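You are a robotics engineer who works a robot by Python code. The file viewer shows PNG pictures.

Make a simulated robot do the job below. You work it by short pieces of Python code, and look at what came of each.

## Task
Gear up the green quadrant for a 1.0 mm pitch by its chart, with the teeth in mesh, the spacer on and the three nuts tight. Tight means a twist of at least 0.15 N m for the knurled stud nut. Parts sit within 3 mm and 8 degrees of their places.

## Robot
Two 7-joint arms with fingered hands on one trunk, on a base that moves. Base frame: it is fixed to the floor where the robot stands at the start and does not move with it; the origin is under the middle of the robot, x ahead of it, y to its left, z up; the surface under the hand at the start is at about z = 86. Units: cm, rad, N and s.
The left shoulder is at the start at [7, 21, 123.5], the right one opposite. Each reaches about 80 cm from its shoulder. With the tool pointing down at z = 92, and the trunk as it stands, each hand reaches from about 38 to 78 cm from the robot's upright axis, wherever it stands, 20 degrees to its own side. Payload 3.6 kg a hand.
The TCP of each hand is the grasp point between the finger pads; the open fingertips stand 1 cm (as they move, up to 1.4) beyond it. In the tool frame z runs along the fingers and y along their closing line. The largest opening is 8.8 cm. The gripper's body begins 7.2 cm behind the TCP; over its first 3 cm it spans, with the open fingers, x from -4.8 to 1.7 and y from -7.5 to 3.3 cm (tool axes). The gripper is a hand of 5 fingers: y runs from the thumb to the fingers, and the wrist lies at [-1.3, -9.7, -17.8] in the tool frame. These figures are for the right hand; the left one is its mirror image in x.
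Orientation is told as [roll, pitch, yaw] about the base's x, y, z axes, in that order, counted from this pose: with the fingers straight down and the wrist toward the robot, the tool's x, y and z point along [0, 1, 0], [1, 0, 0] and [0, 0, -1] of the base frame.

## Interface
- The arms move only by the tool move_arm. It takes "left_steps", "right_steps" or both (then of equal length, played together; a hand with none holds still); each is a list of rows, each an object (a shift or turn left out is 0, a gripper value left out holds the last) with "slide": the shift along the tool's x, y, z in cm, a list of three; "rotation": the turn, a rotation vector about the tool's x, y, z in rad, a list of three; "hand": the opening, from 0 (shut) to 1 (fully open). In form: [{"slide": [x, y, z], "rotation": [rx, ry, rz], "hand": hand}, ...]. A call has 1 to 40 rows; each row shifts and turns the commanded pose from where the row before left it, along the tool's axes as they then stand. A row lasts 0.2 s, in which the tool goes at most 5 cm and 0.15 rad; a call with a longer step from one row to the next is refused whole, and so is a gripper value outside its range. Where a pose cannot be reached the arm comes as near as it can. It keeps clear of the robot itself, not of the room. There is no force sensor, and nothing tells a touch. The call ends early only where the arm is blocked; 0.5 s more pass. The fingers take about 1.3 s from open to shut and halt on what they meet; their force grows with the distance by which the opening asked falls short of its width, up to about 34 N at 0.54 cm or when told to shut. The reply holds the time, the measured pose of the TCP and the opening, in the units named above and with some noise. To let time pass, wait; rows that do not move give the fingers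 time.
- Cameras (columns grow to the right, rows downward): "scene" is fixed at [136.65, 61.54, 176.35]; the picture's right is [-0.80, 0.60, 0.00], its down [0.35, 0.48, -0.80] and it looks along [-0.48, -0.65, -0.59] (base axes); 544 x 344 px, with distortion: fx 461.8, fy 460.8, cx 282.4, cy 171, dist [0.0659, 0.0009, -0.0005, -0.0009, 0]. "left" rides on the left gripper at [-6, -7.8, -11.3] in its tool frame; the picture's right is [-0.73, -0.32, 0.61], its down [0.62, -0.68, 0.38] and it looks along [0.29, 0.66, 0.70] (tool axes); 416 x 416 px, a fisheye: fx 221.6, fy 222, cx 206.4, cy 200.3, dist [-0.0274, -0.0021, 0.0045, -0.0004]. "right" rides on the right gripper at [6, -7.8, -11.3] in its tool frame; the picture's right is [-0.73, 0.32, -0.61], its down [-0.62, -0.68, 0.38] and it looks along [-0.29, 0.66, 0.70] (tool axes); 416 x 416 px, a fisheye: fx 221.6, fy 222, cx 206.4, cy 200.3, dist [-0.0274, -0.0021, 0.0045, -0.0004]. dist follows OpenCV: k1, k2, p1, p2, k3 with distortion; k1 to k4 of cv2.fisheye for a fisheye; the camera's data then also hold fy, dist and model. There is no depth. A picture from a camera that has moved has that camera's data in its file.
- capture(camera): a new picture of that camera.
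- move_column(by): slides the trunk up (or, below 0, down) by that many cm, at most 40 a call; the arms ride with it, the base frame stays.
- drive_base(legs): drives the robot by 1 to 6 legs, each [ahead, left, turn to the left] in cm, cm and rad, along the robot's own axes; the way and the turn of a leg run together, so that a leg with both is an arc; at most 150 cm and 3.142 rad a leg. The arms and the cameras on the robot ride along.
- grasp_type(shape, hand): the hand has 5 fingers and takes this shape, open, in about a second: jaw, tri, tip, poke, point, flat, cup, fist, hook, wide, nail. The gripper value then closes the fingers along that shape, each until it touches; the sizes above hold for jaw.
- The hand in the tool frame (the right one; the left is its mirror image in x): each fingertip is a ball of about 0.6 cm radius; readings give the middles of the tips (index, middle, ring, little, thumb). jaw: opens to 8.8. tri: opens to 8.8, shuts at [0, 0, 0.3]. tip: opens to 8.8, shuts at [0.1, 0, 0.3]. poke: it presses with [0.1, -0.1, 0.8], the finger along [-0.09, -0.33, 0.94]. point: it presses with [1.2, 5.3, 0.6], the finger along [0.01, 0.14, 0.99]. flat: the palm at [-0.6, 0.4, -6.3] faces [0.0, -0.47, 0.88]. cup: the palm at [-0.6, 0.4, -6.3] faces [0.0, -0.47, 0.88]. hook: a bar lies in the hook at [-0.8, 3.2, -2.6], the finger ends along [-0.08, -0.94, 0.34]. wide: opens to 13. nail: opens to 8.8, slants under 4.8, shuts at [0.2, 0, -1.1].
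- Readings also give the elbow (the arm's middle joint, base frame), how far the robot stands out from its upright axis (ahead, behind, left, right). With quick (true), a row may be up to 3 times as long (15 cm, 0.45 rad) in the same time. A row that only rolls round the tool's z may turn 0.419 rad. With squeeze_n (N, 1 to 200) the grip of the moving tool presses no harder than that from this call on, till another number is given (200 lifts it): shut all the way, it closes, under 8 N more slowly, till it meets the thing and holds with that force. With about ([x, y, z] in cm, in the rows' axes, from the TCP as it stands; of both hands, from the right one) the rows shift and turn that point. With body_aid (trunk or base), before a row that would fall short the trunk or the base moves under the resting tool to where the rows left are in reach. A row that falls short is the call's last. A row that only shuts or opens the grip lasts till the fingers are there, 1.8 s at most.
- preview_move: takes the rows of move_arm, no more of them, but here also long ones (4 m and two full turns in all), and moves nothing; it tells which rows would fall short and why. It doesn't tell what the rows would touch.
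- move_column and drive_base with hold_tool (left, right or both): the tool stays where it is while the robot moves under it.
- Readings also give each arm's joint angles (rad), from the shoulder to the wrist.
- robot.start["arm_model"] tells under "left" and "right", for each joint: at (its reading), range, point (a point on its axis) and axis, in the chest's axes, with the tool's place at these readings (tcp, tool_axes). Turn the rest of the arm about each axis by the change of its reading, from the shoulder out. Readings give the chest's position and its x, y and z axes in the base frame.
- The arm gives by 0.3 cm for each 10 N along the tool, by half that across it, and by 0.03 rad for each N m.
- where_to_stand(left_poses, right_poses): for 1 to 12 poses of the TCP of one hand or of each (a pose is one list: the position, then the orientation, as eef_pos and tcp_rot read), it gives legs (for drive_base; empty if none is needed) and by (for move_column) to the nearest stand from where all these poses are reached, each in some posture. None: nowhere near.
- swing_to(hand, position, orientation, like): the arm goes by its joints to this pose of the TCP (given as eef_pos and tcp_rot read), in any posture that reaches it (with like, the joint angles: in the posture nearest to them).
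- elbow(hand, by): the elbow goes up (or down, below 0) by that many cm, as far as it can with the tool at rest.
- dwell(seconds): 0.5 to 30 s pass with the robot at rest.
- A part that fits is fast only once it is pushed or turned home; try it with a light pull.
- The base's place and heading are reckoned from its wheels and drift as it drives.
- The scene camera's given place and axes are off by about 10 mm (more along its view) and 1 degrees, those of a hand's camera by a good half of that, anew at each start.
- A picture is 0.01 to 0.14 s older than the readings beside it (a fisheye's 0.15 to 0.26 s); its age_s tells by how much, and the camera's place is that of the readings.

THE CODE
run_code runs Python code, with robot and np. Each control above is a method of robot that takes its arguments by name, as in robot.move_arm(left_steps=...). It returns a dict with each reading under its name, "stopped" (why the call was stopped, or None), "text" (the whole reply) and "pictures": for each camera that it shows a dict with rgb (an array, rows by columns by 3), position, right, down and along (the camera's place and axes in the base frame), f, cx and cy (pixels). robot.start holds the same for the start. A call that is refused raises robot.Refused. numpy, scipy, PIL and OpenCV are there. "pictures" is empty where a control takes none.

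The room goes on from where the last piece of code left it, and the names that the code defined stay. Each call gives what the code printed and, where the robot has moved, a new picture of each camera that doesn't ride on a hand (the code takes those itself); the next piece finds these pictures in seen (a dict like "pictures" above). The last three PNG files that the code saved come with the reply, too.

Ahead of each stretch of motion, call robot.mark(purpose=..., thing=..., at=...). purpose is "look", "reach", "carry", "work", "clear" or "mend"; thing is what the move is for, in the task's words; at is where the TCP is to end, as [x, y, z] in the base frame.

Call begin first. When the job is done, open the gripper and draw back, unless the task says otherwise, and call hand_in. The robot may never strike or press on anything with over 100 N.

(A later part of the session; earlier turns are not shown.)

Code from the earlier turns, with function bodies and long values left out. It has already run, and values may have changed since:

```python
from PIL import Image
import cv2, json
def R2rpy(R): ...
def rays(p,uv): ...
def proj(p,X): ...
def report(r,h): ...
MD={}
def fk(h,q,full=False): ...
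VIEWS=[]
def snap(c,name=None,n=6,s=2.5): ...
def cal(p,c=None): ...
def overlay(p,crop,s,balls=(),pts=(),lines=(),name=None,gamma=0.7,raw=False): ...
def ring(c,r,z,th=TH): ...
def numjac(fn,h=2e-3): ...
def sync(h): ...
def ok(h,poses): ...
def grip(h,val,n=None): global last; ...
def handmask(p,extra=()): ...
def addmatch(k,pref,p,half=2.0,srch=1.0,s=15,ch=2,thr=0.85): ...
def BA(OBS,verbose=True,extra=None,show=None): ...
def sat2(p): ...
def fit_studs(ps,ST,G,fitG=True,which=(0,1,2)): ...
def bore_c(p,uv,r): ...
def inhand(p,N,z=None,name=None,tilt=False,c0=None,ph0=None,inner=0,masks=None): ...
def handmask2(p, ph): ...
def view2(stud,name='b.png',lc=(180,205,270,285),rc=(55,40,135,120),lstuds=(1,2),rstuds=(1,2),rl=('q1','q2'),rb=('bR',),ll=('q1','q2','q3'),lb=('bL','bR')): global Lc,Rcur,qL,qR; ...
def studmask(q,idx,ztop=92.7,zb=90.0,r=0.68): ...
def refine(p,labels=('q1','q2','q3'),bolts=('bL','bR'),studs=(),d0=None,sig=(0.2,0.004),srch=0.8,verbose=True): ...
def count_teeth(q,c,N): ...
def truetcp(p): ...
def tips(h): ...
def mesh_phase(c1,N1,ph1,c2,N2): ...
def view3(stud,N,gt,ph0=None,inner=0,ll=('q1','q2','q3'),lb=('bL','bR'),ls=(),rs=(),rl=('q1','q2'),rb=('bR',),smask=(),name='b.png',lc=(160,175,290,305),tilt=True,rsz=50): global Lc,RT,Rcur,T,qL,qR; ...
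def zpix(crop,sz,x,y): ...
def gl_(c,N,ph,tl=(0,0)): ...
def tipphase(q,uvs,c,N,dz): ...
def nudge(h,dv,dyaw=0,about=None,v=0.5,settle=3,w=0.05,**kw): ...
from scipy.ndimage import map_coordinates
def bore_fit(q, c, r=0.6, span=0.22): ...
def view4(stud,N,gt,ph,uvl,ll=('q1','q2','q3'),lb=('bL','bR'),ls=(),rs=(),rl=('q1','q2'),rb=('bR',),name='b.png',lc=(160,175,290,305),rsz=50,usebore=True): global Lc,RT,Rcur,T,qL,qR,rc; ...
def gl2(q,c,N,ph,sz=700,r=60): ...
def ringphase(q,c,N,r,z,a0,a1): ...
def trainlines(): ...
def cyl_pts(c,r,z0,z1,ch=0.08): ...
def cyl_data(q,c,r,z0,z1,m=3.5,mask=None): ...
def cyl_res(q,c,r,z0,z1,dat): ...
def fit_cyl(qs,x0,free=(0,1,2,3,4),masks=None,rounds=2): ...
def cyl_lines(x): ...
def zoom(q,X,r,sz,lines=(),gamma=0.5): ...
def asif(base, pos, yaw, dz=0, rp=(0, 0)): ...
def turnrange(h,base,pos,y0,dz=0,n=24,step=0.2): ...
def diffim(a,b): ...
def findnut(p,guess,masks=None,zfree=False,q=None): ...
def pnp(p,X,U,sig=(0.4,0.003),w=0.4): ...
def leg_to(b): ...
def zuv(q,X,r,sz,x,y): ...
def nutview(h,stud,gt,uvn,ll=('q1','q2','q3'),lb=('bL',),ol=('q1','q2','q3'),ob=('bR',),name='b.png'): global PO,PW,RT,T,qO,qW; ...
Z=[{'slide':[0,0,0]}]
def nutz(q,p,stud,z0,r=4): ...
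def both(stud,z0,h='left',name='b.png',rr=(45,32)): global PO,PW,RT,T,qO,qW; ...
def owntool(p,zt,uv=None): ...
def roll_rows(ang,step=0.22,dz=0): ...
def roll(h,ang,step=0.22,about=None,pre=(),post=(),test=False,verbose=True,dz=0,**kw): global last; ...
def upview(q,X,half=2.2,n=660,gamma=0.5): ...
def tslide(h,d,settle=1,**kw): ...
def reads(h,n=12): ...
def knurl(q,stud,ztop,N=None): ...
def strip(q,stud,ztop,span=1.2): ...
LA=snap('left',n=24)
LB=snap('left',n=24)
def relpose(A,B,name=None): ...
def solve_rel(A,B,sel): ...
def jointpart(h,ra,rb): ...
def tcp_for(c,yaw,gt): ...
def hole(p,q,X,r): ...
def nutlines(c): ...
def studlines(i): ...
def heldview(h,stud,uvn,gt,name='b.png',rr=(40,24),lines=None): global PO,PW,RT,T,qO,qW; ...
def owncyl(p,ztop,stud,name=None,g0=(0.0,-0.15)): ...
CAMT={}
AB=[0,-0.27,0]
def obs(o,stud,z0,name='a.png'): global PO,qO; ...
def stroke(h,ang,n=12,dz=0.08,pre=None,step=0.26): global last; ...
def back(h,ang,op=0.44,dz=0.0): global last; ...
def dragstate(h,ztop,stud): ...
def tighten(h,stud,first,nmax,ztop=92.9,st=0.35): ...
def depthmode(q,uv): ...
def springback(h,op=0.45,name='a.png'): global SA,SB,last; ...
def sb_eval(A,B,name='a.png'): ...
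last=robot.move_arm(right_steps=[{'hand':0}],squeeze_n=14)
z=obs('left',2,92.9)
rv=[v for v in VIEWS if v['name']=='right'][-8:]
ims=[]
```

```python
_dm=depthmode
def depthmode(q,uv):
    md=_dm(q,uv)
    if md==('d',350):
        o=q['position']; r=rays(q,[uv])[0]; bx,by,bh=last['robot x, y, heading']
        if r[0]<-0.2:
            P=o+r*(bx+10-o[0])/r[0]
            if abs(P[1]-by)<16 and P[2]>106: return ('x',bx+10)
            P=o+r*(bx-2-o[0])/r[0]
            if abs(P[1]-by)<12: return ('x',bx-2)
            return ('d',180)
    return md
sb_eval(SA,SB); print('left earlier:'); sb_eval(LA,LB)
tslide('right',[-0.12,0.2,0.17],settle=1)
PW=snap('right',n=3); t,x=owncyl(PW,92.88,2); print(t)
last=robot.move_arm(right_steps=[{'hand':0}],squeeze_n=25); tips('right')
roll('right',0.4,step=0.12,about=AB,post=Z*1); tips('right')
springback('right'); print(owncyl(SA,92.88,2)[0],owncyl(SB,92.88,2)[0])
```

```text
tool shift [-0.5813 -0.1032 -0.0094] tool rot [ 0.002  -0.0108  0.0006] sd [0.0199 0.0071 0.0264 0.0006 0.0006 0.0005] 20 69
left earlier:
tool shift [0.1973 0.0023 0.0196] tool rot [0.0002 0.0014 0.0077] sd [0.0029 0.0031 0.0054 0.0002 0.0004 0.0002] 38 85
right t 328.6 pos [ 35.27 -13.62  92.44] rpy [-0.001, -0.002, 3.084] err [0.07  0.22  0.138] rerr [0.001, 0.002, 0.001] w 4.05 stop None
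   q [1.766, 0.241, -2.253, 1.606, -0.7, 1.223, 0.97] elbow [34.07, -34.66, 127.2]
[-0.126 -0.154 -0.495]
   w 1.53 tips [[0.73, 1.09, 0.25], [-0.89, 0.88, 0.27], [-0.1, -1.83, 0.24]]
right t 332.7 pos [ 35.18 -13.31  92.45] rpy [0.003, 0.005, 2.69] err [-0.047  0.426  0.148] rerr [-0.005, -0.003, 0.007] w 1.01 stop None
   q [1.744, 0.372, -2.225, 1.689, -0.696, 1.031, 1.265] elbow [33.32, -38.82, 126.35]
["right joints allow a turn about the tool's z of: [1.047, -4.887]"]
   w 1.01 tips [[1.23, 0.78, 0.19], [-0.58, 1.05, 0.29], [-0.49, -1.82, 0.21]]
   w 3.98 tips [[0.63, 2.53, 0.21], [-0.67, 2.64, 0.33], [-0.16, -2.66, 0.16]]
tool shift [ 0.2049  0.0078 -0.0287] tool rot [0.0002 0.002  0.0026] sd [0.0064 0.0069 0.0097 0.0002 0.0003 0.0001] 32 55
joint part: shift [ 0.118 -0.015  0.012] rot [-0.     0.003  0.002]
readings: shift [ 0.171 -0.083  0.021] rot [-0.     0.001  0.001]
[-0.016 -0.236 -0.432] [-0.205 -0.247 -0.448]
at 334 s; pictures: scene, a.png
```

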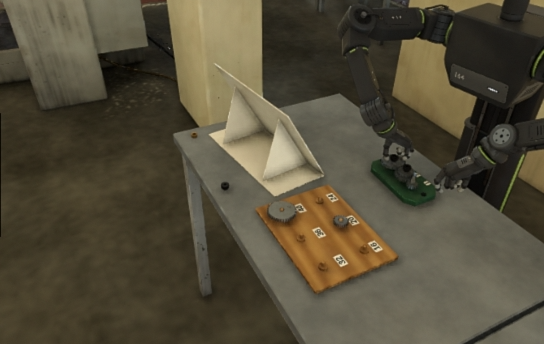

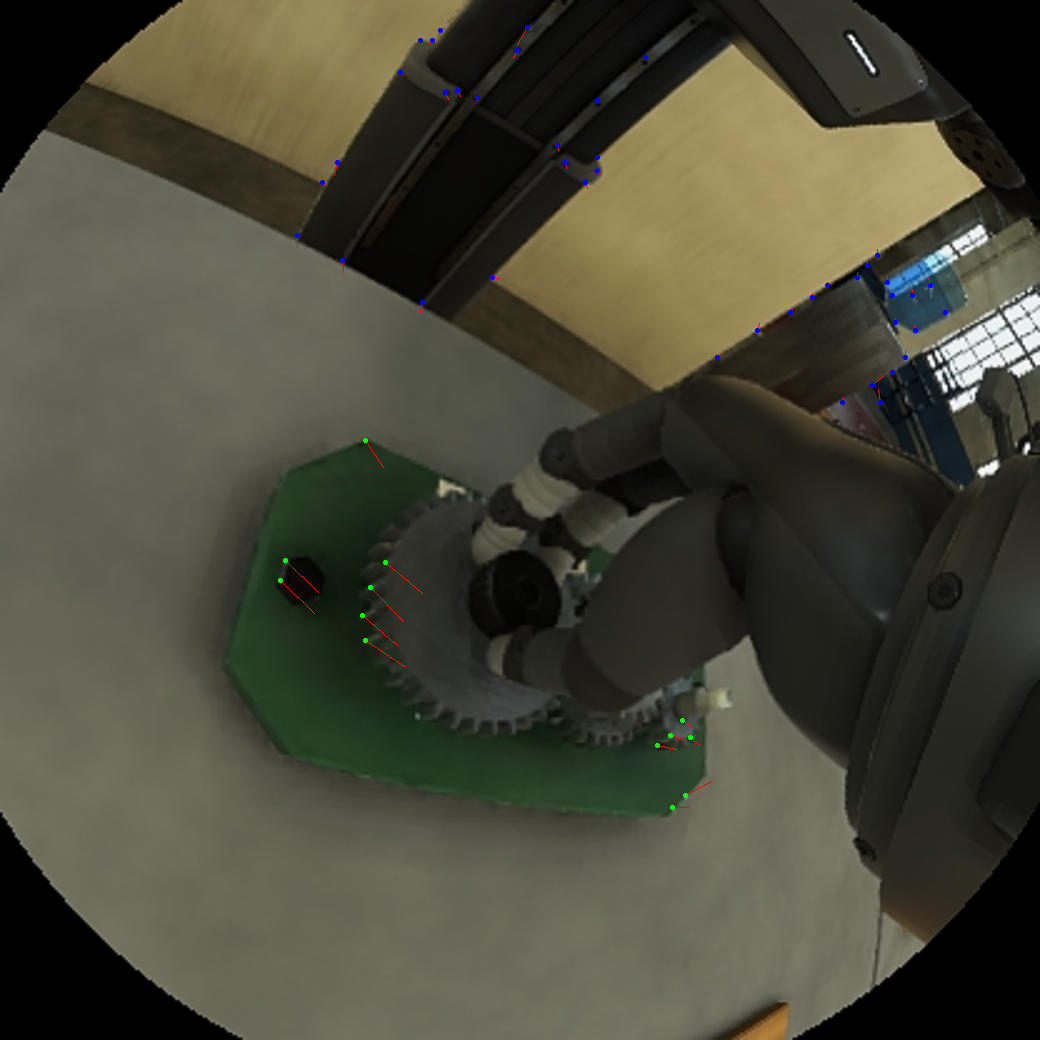

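```python
rv=[v for v in VIEWS if v['name']=='right' and v['w']<2.5 and v['id']>145]
for v in rv: print(v['id'],R2rpy(v['R'])[2].round(2),v['tips'][[0,1,4]].ravel(),v['q'])
def tipover(v,crop=(150,150,280,290),s=5):
    q=cal(v); tp=q['position']+(v['tips'][[0,1,4]]-CAMT[v['name']])@v['R'].T
    return overlay(v,crop,s,balls=[(t,0.6) for t in tp],gamma=0.45)
sel=[rv[-10],rv[-11],rv[-2],rv[-1]]; print([v['id'] for v in sel])
ims=[tipover(v) for v in sel]
Image.fromarray(np.vstack([np.hstack(ims[:2]),np.hstack(ims[2:])])).save('a.png')
print(MD['right']['ax'],MD['right']['pt'],MD['right']['tcp'],MD['right']['R'])
p_,R_,pts,axs=fk('right',np.array(last['right_joint angles']),True); print('tool frame pts',(pts-p_)@R_,'axes',axs@R_)
```

```text
149 1.2 [ 0.68  1.07  0.41 -0.7   0.86  0.37 -0.04 -1.86  0.25] [1.915, 0.569, -2.443, 2.196, -2.478, 0.325, -2.128]
150 -0.3 [ 0.85  1.15  0.4  -0.95  0.49  0.21 -0.51 -1.67  0.15] [1.826, 0.201, -2.285, 2.265, -2.258, 1.421, -0.59]
152 -0.3 [ 0.85  1.15  0.4  -0.95  0.49  0.21 -0.51 -1.67  0.15] [1.826, 0.201, -2.285, 2.265, -2.258, 1.421, -0.59]
154 -0.3 [ 0.87  0.95  0.4  -0.73  0.86  0.32 -0.15 -1.97  0.26] [1.862, 0.173, -2.309, 2.262, -2.239, 1.382, -0.569]
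155 -0.8 [ 0.87  0.95  0.4  -0.71  1.04  0.42 -0.06 -2.06  0.22] [1.939, -0.021, -2.335, 2.108, -1.817, 1.358, -0.23]
156 -1.2 [ 0.83  0.88  0.43 -0.95  0.91  0.3   0.25 -1.97  0.38] [1.902, -0.049, -2.302, 1.958, -1.546, 1.417, -0.059]
157 -1.6 [ 0.83  0.88  0.43 -0.68  0.88  0.3  -0.01 -2.08  0.31] [1.897, -0.07, -2.316, 1.815, -1.279, 1.419, 0.096]
158 -2.0 [ 0.83  0.88  0.43 -0.78  0.95  0.33 -0.26 -1.99  0.2 ] [1.876, -0.049, -2.332, 1.693, -1.051, 1.412, 0.26]
159 -2.4 [ 0.74  0.79  0.28 -0.79  1.12  0.44 -0.07 -1.96  0.33] [1.855, 0.003, -2.34, 1.609, -0.864, 1.393, 0.452]
160 -2.8 [ 0.68  0.59  0.26 -0.68  1.26  0.38  0.11 -1.75  0.2 ] [1.833, 0.089, -2.339, 1.578, -0.721, 1.325, 0.675]
161 3.09 [ 0.71  0.42  0.14 -1.02  1.29  0.35  0.06 -1.7   0.22] [1.772, 0.246, -2.257, 1.606, -0.7, 1.236, 0.963]
163 3.09 [ 0.71  0.42  0.14 -1.02  1.29  0.35  0.06 -1.7   0.22] [1.772, 0.246, -2.257, 1.606, -0.7, 1.236, 0.963]
167 2.69 [ 1.23  0.78  0.19 -0.58  1.05  0.29 -0.49 -1.82  0.21] [1.744, 0.372, -2.225, 1.689, -0.696, 1.031, 1.265]
[154, 152, 163, 167]
[[ 0.    -1.     0.001]
 [-0.508 -0.001 -0.861]
 [ 0.094 -0.994 -0.055]
 [-0.365 -0.086  0.927]
 [ 0.714  0.613  0.338]
 [-0.495  0.783 -0.377]
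 [ 0.605 -0.001 -0.796]] [[  6.69 -14.13   0.04]
 [  6.69 -20.92   0.05]
 [  7.55 -30.07  -0.46]
 [ 12.28 -51.22  -0.56]
 [ 20.67 -47.79   3.06]
 [ 34.82 -35.64   9.75]
 [ 38.14 -35.65   5.37]] [ 44.58 -34.4   -8.  ] [[-0.     1.     0.004]
 [ 1.     0.    -0.001]
 [-0.001  0.004 -1.   ]]
tool frame pts [[ 22.077  23.41  -30.907]
 [ 28.146  20.365 -30.884]
 [ 27.37   11.302 -32.29 ]
 [ 23.113  -9.881 -33.986]
 [ 14.948 -11.756 -28.978]
 [ -1.27   -9.693 -17.784]
 [ -1.261  -6.384 -13.396]] axes [[ 0.894 -0.449  0.004]
 [-0.078 -0.147  0.986]
 [-0.085 -0.984 -0.154]
 [-0.544  0.175 -0.821]
 [-0.819  0.104  0.565]
 [-0.299  0.762 -0.574]
 [-0.     0.602  0.799]]
at 334 s; pictures: a.png
```

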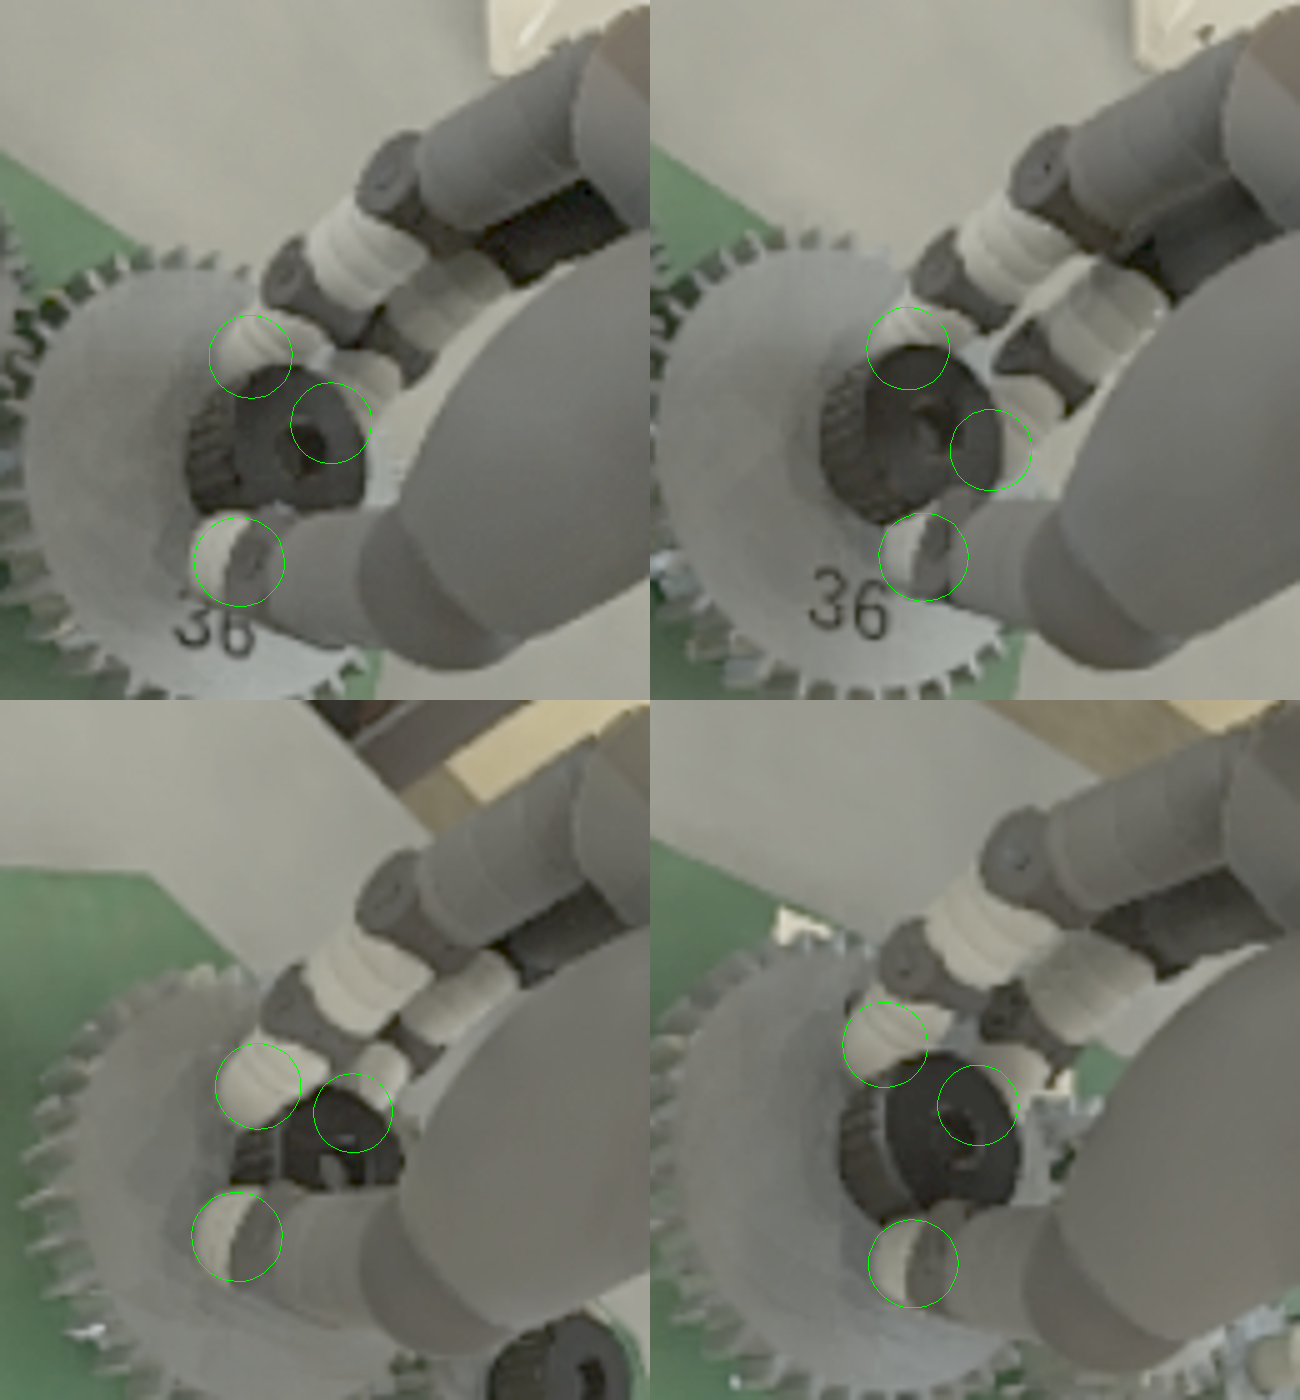

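```python
def holefit(v,ztop):
    # nut centre from the outline of its top face and side, by matching a rendered pattern
    q=cal(v); best=None
    g=v['rgb'].astype(float).mean(-1); th=np.linspace(0,2*np.pi,72,endpoint=False)
    hm=handmask2(v,v)
    c0=q['position']+v['R']@(np.array([0,-0.2,0])-CAMT[v['name']])
    def score(c):
        a=np.arctan2(*(q['position'][:2]-c)[::-1]); s=0;n=0
        for z,ths in ((ztop,a+np.pi+np.linspace(-1.5,1.5,30)),(ztop-1.05,a+np.linspace(-1.3,0.6,16)*(-1 if v['name']=='left' else 1)*-1)):
            ui=proj(q,ring(c,1.12,z,ths)); uo=proj(q,ring(c,1.36,z,ths))
            s+=np.sum(np.tanh((map_coordinates(g,[uo[:,1],uo[:,0]],order=1)-map_coordinates(g,[ui[:,1],ui[:,0]],order=1))/15))
        return s
    cand=[(score(c0[:2]+[dx,dy]),dx,dy) for dx in np.arange(-1,1.01,0.1) for dy in np.arange(-1,1.01,0.1)]
    _,dx,dy=max(cand)
    cand=[(score(c0[:2]+[a,b]),a,b) for a in dx+np.arange(-.1,.101,.025) for b in dy+np.arange(-.1,.101,.025)]
    _,dx,dy=max(cand); return c0[:2]+[dx,dy],q
def kphase(v,ztop,Ns=(24,)):
    c,q=holefit(v,ztop); a=np.arctan2(*(q['position'][:2]-c)[::-1]); sg=1 if v['name']=='right' else -1
    th=a+sg*np.linspace(-0.75,0.25,200); V=0
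    for z in np.linspace(ztop-0.85,ztop-0.25,8):
        uv=proj(q,ring(c,1.22,z,th)); V=V+map_coordinates(v['rgb'].astype(float).mean(-1),[uv[:,1],uv[:,0]],order=3)/8
    out=[]
    for n in Ns:
        A=np.c_[np.cos(n*th),np.sin(n*th),np.vander((th-th.mean()),3)]; w=np.linalg.lstsq(A,V,rcond=None)[0]
        out.append((n,round(float((np.arctan2(w[1],w[0])/n)%(2*np.pi/n)),3),round(float(np.hypot(w[0],w[1])),1)))
    rows=[]
    for z in np.linspace(ztop,ztop-1.1,50):
        uv=proj(q,ring(c,1.22,z,a+np.linspace(-1.2,1.2,480))); rows.append(map_coordinates(v['rgb'].astype(float).mean(-1),[uv[:,1],uv[:,0]],order=3))
    im=np.array(rows); im=np.clip((im-V.mean())*12+128,0,255).astype(np.uint8)
    return out,im,a,v['R'].T@(np.r_[c,ztop]-q['position'])+CAMT[v['name']]
rv=[v for v in VIEWS if v['name']=='right' and v['id']>=148]; ims=[]
for v in rv:
    o,im,a,t=kphase(v,92.9,range(20,44,2)); o=sorted(o,key=lambda x:-x[2])
    print(v['id'],'yaw %.2f w %.1f'%(R2rpy(v['R'])[2],v['w']),'az %.2f'%a,t.round(2),o[:3]); ims+=[im,np.zeros((3,480),np.uint8)]
Image.fromarray(np.vstack(ims)).resize((960,len(rv)*53)).save('a.png')
```

```text
148 yaw 1.20 w 3.7 az -2.60 [-0.12 -0.1  -0.16] [(24, 0.082, 1.4), (26, 0.084, 1.3), (22, 0.076, 1.2)]
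149 yaw 1.20 w 1.5 az -2.58 [ 0.13 -0.2  -0.33] [(26, 0.136, 1.3), (28, 0.132, 1.2), (30, 0.123, 1.1)]
150 yaw -0.30 w 0.9 az 2.22 [ 0.36 -0.15 -0.32] [(26, 0.213, 1.9), (28, 0.105, 1.8), (24, 0.074, 1.4)]
152 yaw -0.30 w 0.9 az 2.22 [ 0.36 -0.15 -0.32] [(26, 0.212, 1.9), (28, 0.103, 1.8), (24, 0.076, 1.4)]
153 yaw -0.30 w 4.0 az 2.18 [-0.13 -0.19 -0.32] [(26, 0.042, 1.8), (28, 0.163, 1.8), (30, 0.058, 1.6)]
154 yaw -0.30 w 1.2 az 2.19 [ 0.03 -0.26 -0.35] [(28, 0.19, 2.3), (26, 0.063, 2.2), (30, 0.091, 1.9)]
155 yaw -0.80 w 1.2 az 1.70 [ 0.02 -0.15 -0.25] [(28, 0.207, 2.2), (26, 0.116, 2.0), (30, 0.076, 1.6)]
156 yaw -1.20 w 1.2 az 1.30 [ 0.1  -0.19 -0.33] [(28, 0.117, 2.2), (30, 0.17, 2.2), (32, 0.022, 1.9)]
157 yaw -1.60 w 1.2 az 0.90 [-0.05 -0.17 -0.24] [(28, 0.176, 2.2), (30, 0.199, 1.9), (26, 0.149, 1.7)]
158 yaw -2.00 w 1.3 az 0.49 [-0.1  -0.18 -0.26] [(28, 0.199, 1.5), (30, 0.188, 1.5), (26, 0.213, 1.3)]
159 yaw -2.40 w 1.2 az 0.09 [-0.27 -0.01 -0.17] [(26, 0.173, 2.4), (28, 0.147, 2.3), (24, 0.205, 1.8)]
160 yaw -2.80 w 1.2 az -0.34 [-0.56 -0.11 -0.24] [(20, 0.004, 9.4), (22, 0.273, 8.3), (24, 0.23, 7.5)]
161 yaw 3.09 w 1.2 az -0.74 [-0.65 -0.11 -0.36] [(20, 0.197, 10.1), (22, 0.119, 6.2), (24, 0.056, 3.9)]
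163 yaw 3.09 w 1.2 az -0.74 [-0.65 -0.11 -0.36] [(20, 0.197, 10.2), (22, 0.119, 6.2), (24, 0.057, 3.9)]
164 yaw 3.08 w 4.0 az -0.71 [-0.14 -0.02 -0.19] [(26, 0.175, 1.9), (24, 0.02, 1.8), (28, 0.078, 1.5)]
166 yaw 3.08 w 4.0 az -0.72 [-0.1  -0.19 -0.52] [(26, 0.189, 1.8), (24, 0.037, 1.6), (28, 0.093, 1.5)]
167 yaw 2.69 w 1.0 az -1.10 [ 0.05 -0.17 -0.45] [(26, 0.023, 1.7), (24, 0.151, 1.6), (28, 0.133, 1.4)]
168 yaw 2.69 w 4.0 az -1.12 [-0.14 -0.27 -0.47] [(26, 0.008, 1.7), (28, 0.123, 1.6), (24, 0.131, 1.4)]
at 334 s; pictures: a.png
```

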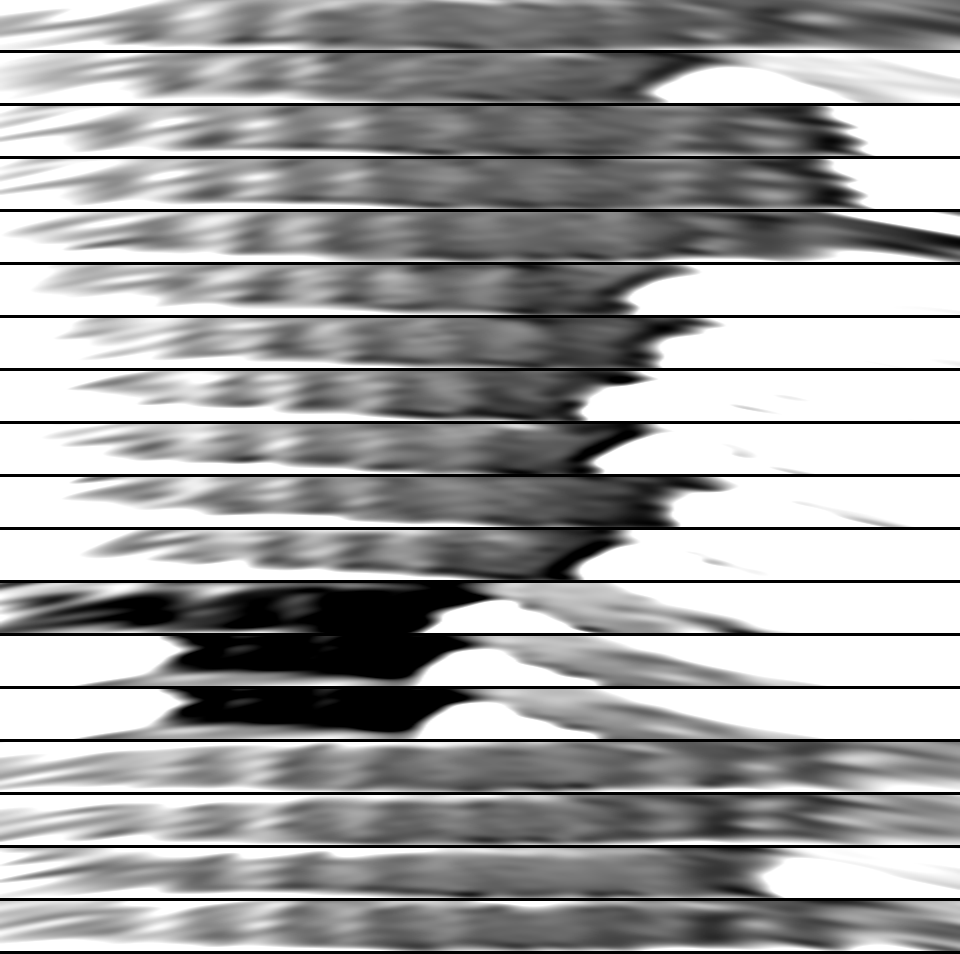

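```python
def kp(v,z=92.88):
    o,im,a,t=kphase(v,z,(28,)); print(v['id'],'yaw %.2f'%R2rpy(v['R'])[2],'nut',t.round(2),'phase',o[0][1:],'tips',v['tips'][[0,1,4]].ravel()); return im
ims=[kp(SB)]
tslide('right',[0.75,0,0],settle=2)
V1=snap('right',n=12); ims.append(kp(V1))
last=robot.move_arm(right_steps=[{'hand':0}],squeeze_n=32); report(last,'right')
V2=snap('right',n=12); ims.append(kp(V2))
Image.fromarray(np.hstack([tipover(V1),tipover(V2)])).save('b.png')
Image.fromarray(np.vstack(ims)).resize((960,300)).save('a.png')
```

```text
168 yaw 2.69 nut [-0.15 -0.24 -0.45] phase (0.132, 1.7) tips [ 0.63  2.53  0.21 -0.67  2.64  0.33 -0.16 -2.66  0.16]
right t 335.4 pos [ 34.73 -14.37  92.62] rpy [0.003, 0.005, 2.689] err [-0.165  0.039  0.318] rerr [-0.005, -0.003, 0.006] w 3.98 stop None
   q [1.756, 0.398, -2.238, 1.724, -0.705, 1.023, 1.267] elbow [33.12, -39.41, 127.08]
169 yaw 2.69 nut [-0.93 -0.33 -0.34] phase (0.15, 1.3) tips [ 0.67  2.52  0.34 -0.67  2.64  0.33 -0.16 -2.66  0.16]
right t 337.1 pos [ 34.74 -14.38  92.59] rpy [0.004, 0.005, 2.689] err [-0.155  0.029  0.288] rerr [-0.006, -0.003, 0.006] w 1.42 stop None
   q [1.754, 0.398, -2.238, 1.723, -0.705, 1.025, 1.267] elbow [33.12, -39.41, 127.08]
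170 yaw 2.69 nut [-0.46  0.5  -0.38] phase (0.07, 1.1) tips [ 0.59  0.16  0.21 -0.69  1.25  0.25  0.11 -1.67  0.19]
at 337 s; pictures: scene, b.png, a.png
```

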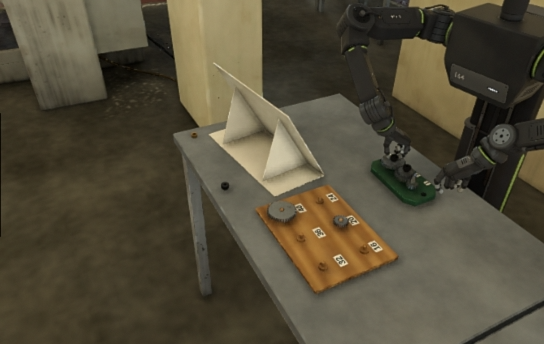

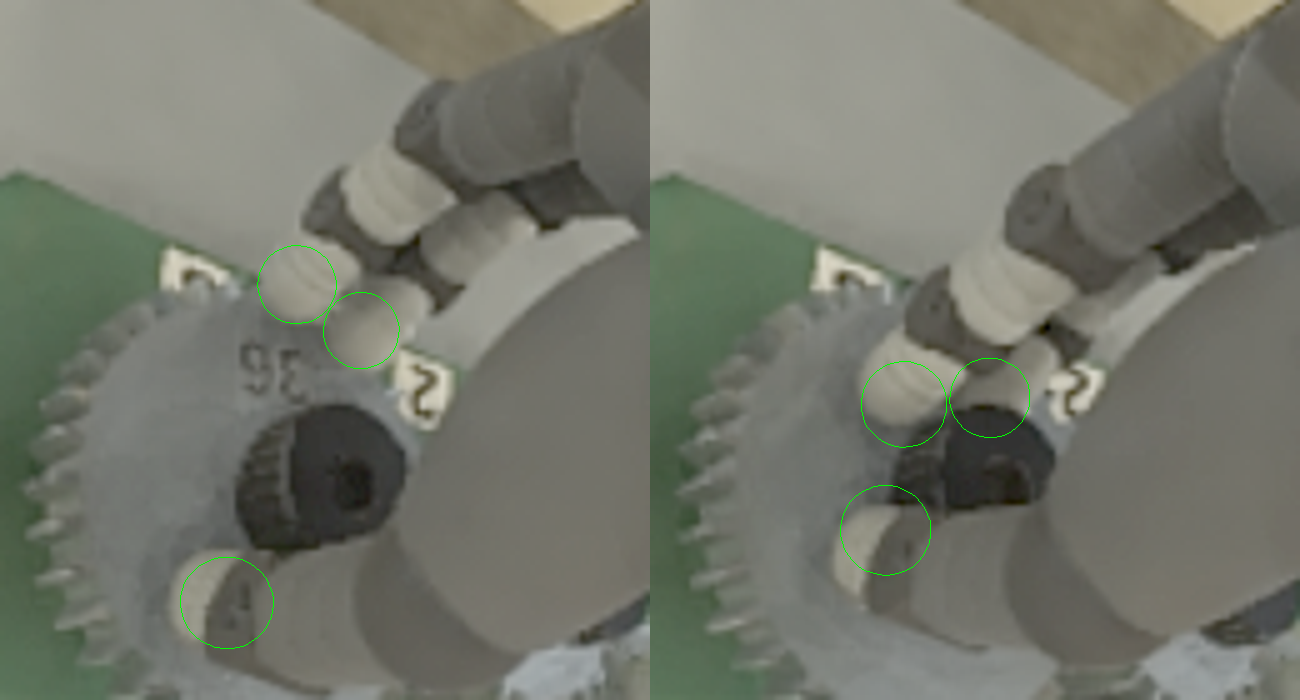

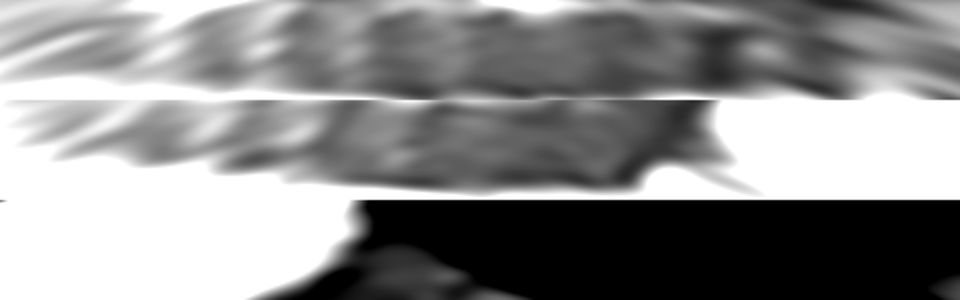

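```python
def crop(v,box=(190,228,236,266),s=14,lo=10,hi=75):
    g=cv2.resize(v['rgb'].astype(np.float32).mean(-1)[box[1]:box[3],box[0]:box[2]],None,fx=s,fy=s,interpolation=cv2.INTER_CUBIC)
    g=np.clip((g-lo)/(hi-lo)*255,0,255).astype(np.uint8); g=np.dstack([g]*3)
    for y in range(0,g.shape[0],70): g[y,::4]=(255,0,0)
    return g
Image.fromarray(np.hstack([crop(V1),crop(V2)])).save('a.png')
sb_eval(V1,V2,'b.png')
```

```text
tool shift [0.0622 0.0118 0.0098] tool rot [-0.0002  0.001   0.0002] sd [0.004  0.0044 0.0071 0.0001 0.0002 0.0001] 57 77
at 337 s; pictures: a.png, b.png
```

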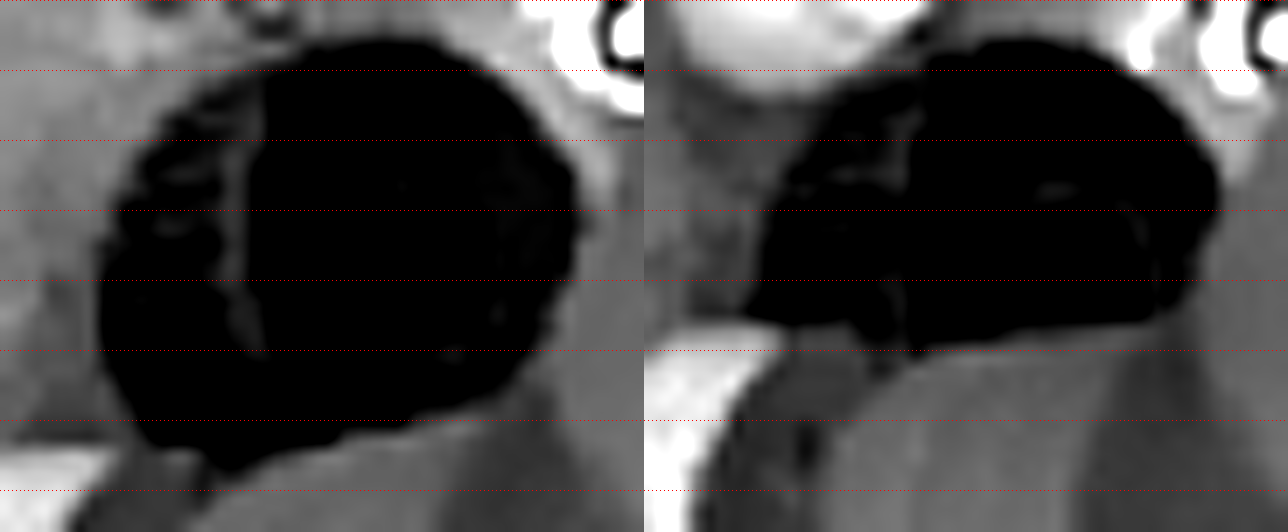

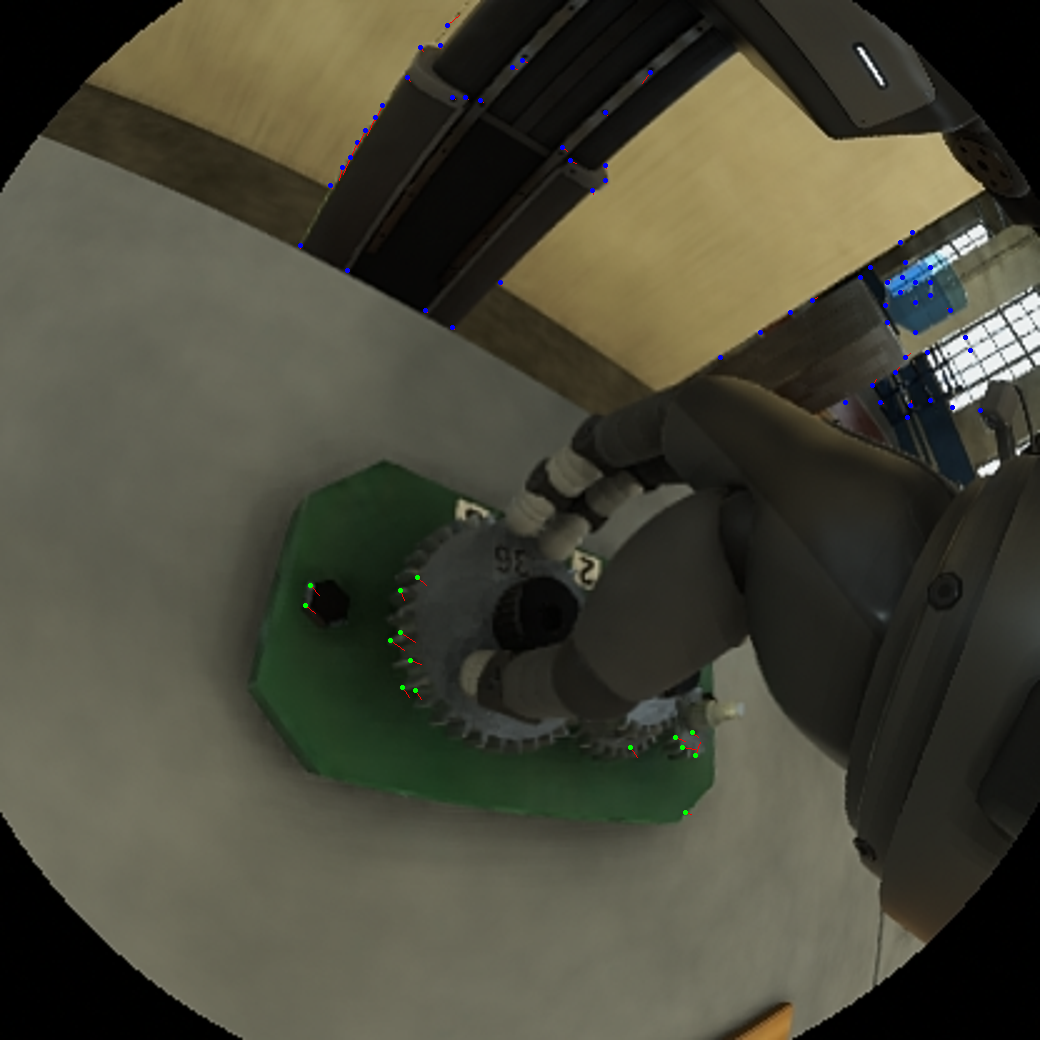

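```python
roll('right',0.34,step=0.12,about=[-0.93,-0.4,0]); tips('right')
springback('right',op=0.48,name='b.png')
ims=[kp(V1),kp(SB)]
Image.fromarray(np.hstack([tipover(SA),tipover(SB)])).save('c.png')
Image.fromarray(np.hstack([crop(V1,lo=0,hi=35),crop(SB,lo=0,hi=35)])).save('a.png')
```

```text
right t 338.5 pos [ 33.93 -13.91  92.42] rpy [0.004, -0.007, 2.35] err [-0.79   0.204  0.118] rerr [0.002, 0.008, 0.007] w 0.0 stop None
   q [1.78, 0.478, -2.278, 1.826, -0.674, 0.796, 1.496] elbow [31.85, -41.81, 127.55]
["right joints allow a turn about the tool's z of: [0.698, -5.236]"]
   w 0.0 tips [[0.68, -0.54, 0.07], [-0.6, 0.45, 0.42], [0.06, 0.72, -0.44]]
   w 4.33 tips [[0.71, 2.73, 0.35], [-0.76, 2.66, 0.33], [-0.03, -2.8, 0.22]]
tool shift [-0.3919 -0.6403 -0.0703] tool rot [ 0.0077 -0.0074  0.0067] sd [0.0084 0.0154 0.0178 0.0002 0.0003 0.0001] 21 35
joint part: shift [-0.287 -0.31  -0.124] rot [ 0.013 -0.011  0.007]
readings: shift [-0.462 -0.512 -0.155] rot [ 0.009 -0.008  0.007]
169 yaw 2.69 nut [-0.93 -0.33 -0.34] phase (0.15, 1.3) tips [ 0.67  2.52  0.34 -0.67  2.64  0.33 -0.16 -2.66  0.16]
172 yaw 2.34 nut [-0.81 -0.15 -0.31] phase (0.162, 1.4) tips [ 0.71  2.73  0.35 -0.76  2.66  0.33 -0.03 -2.8   0.22]
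at 341 s; pictures: scene, b.png, c.png, a.png
```

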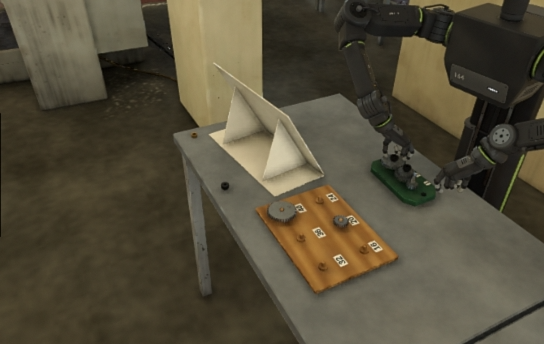

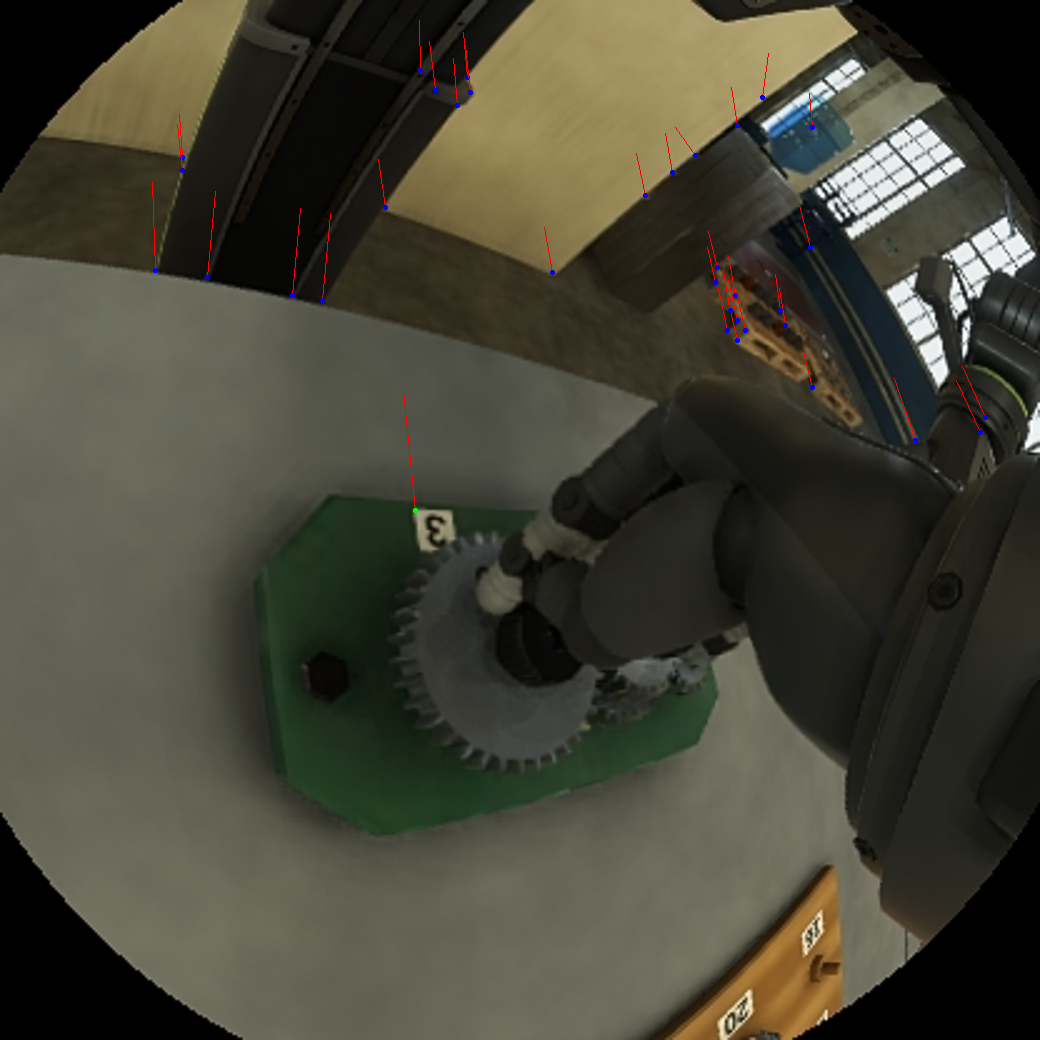

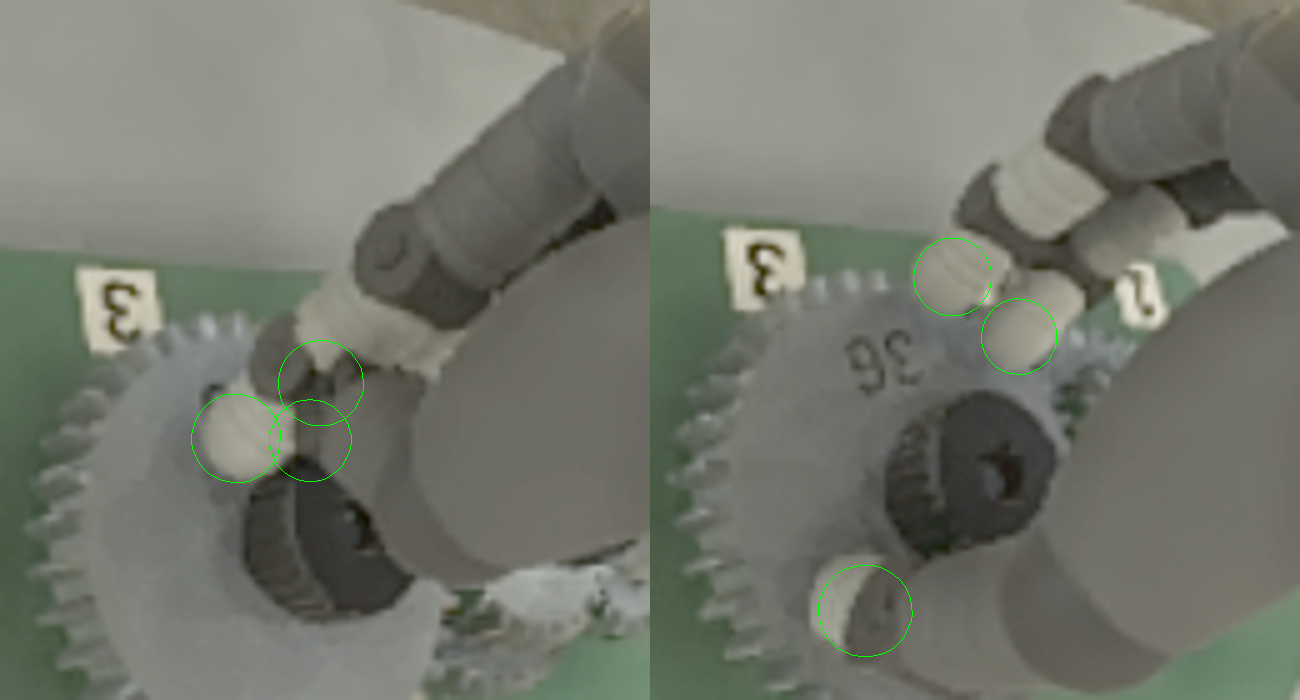

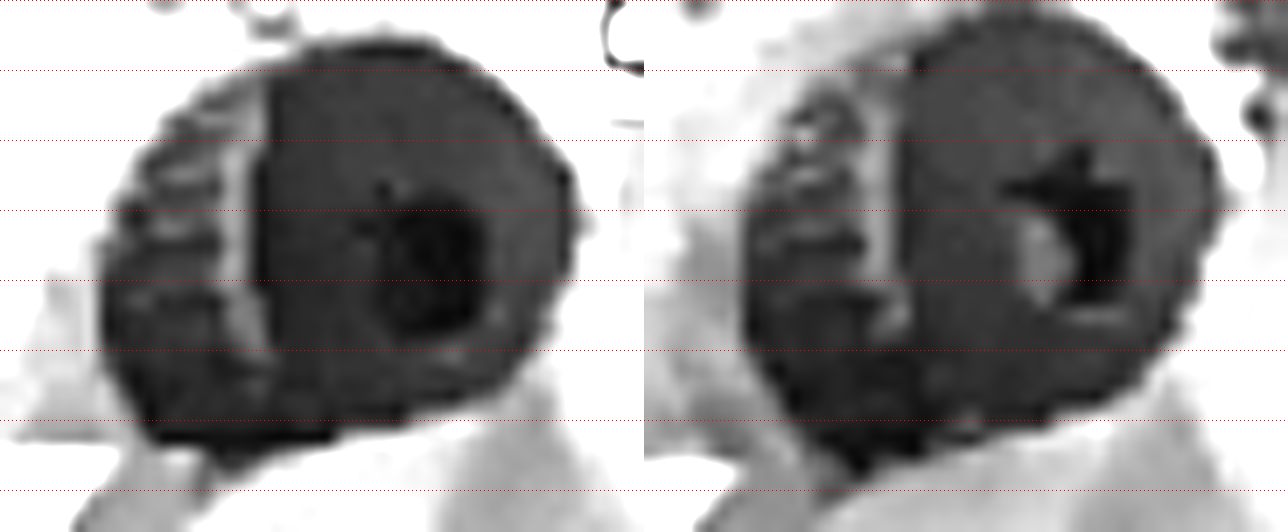

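```python
tslide('right',[-0.78,0.02,0.12],settle=2)
V1=snap('right',n=12); kp(V1)
last=robot.move_arm(right_steps=[{'hand':0}],squeeze_n=26); tips('right')
roll('right',0.34,step=0.12,about=AB); tips('right')
springback('right',op=0.48,name='b.png'); kp(SA); kp(SB)
Image.fromarray(np.hstack([tipover(SA),tipover(SB)])).save('c.png')
print(obs('left',2,92.9,'a.png'))
```

```text
right t 341.7 pos [ 35.08 -13.5   92.44] rpy [-0.003, 0.001, 2.344] err [-0.185  0.056  0.258] rerr [0.001, -0.003, 0.001] w 4.33 stop None
   q [1.778, 0.463, -2.272, 1.801, -0.675, 0.796, 1.499] elbow [32.15, -41.15, 127.11]
173 yaw 2.34 nut [-0.25 -0.3  -0.48] phase (0.13, 1.5) tips [ 0.71  2.73  0.35 -0.76  2.66  0.33 -0.03 -2.8   0.22]
   w 1.4 tips [[0.78, 0.73, 0.26], [-0.96, 1.12, 0.34], [0.04, -1.92, 0.27]]
right t 345.0 pos [ 35.22 -13.41  92.43] rpy [-0.001, -0.002, 2.002] err [-0.12   0.094  0.248] rerr [0.002, -0.0, -0.001] w 1.15 stop None
   q [1.843, 0.508, -2.363, 1.915, -0.667, 0.522, 1.747] elbow [31.45, -42.82, 128.76]
["right joints allow a turn about the tool's z of: [0.349, -5.585]"]
   w 1.15 tips [[0.97, 0.73, 0.3], [-0.64, 1.06, 0.25], [-0.4, -1.83, 0.22]]
   w 4.27 tips [[0.71, 2.7, 0.31], [-0.68, 2.65, 0.31], [-0.05, -2.76, 0.26]]
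tool shift [-0.129   0.0022 -0.0542] tool rot [ 0.0009 -0.0022  0.0026] sd [0.0047 0.008  0.0149 0.0002 0.0003 0.0001] 44 56
joint part: shift [-0.13   0.013 -0.12 ] rot [ 0.002 -0.003  0.002]
readings: shift [-0.027  0.01   0.02 ] rot [ 0.002 -0.     0.003]
174 yaw 2.00 nut [-0.25 -0.2  -0.52] phase (0.162, 1.1) tips [ 0.97  0.73  0.3  -0.64  1.06  0.25 -0.4  -1.83  0.22]
175 yaw 2.00 nut [-0.22 -0.14 -0.33] phase (0.115, 1.4) tips [ 0.71  2.7   0.31 -0.68  2.65  0.31 -0.05 -2.76  0.26]
(np.float64(92.9), np.float64(3.8))
at 347 s; pictures: scene, b.png, c.png, a.png
```

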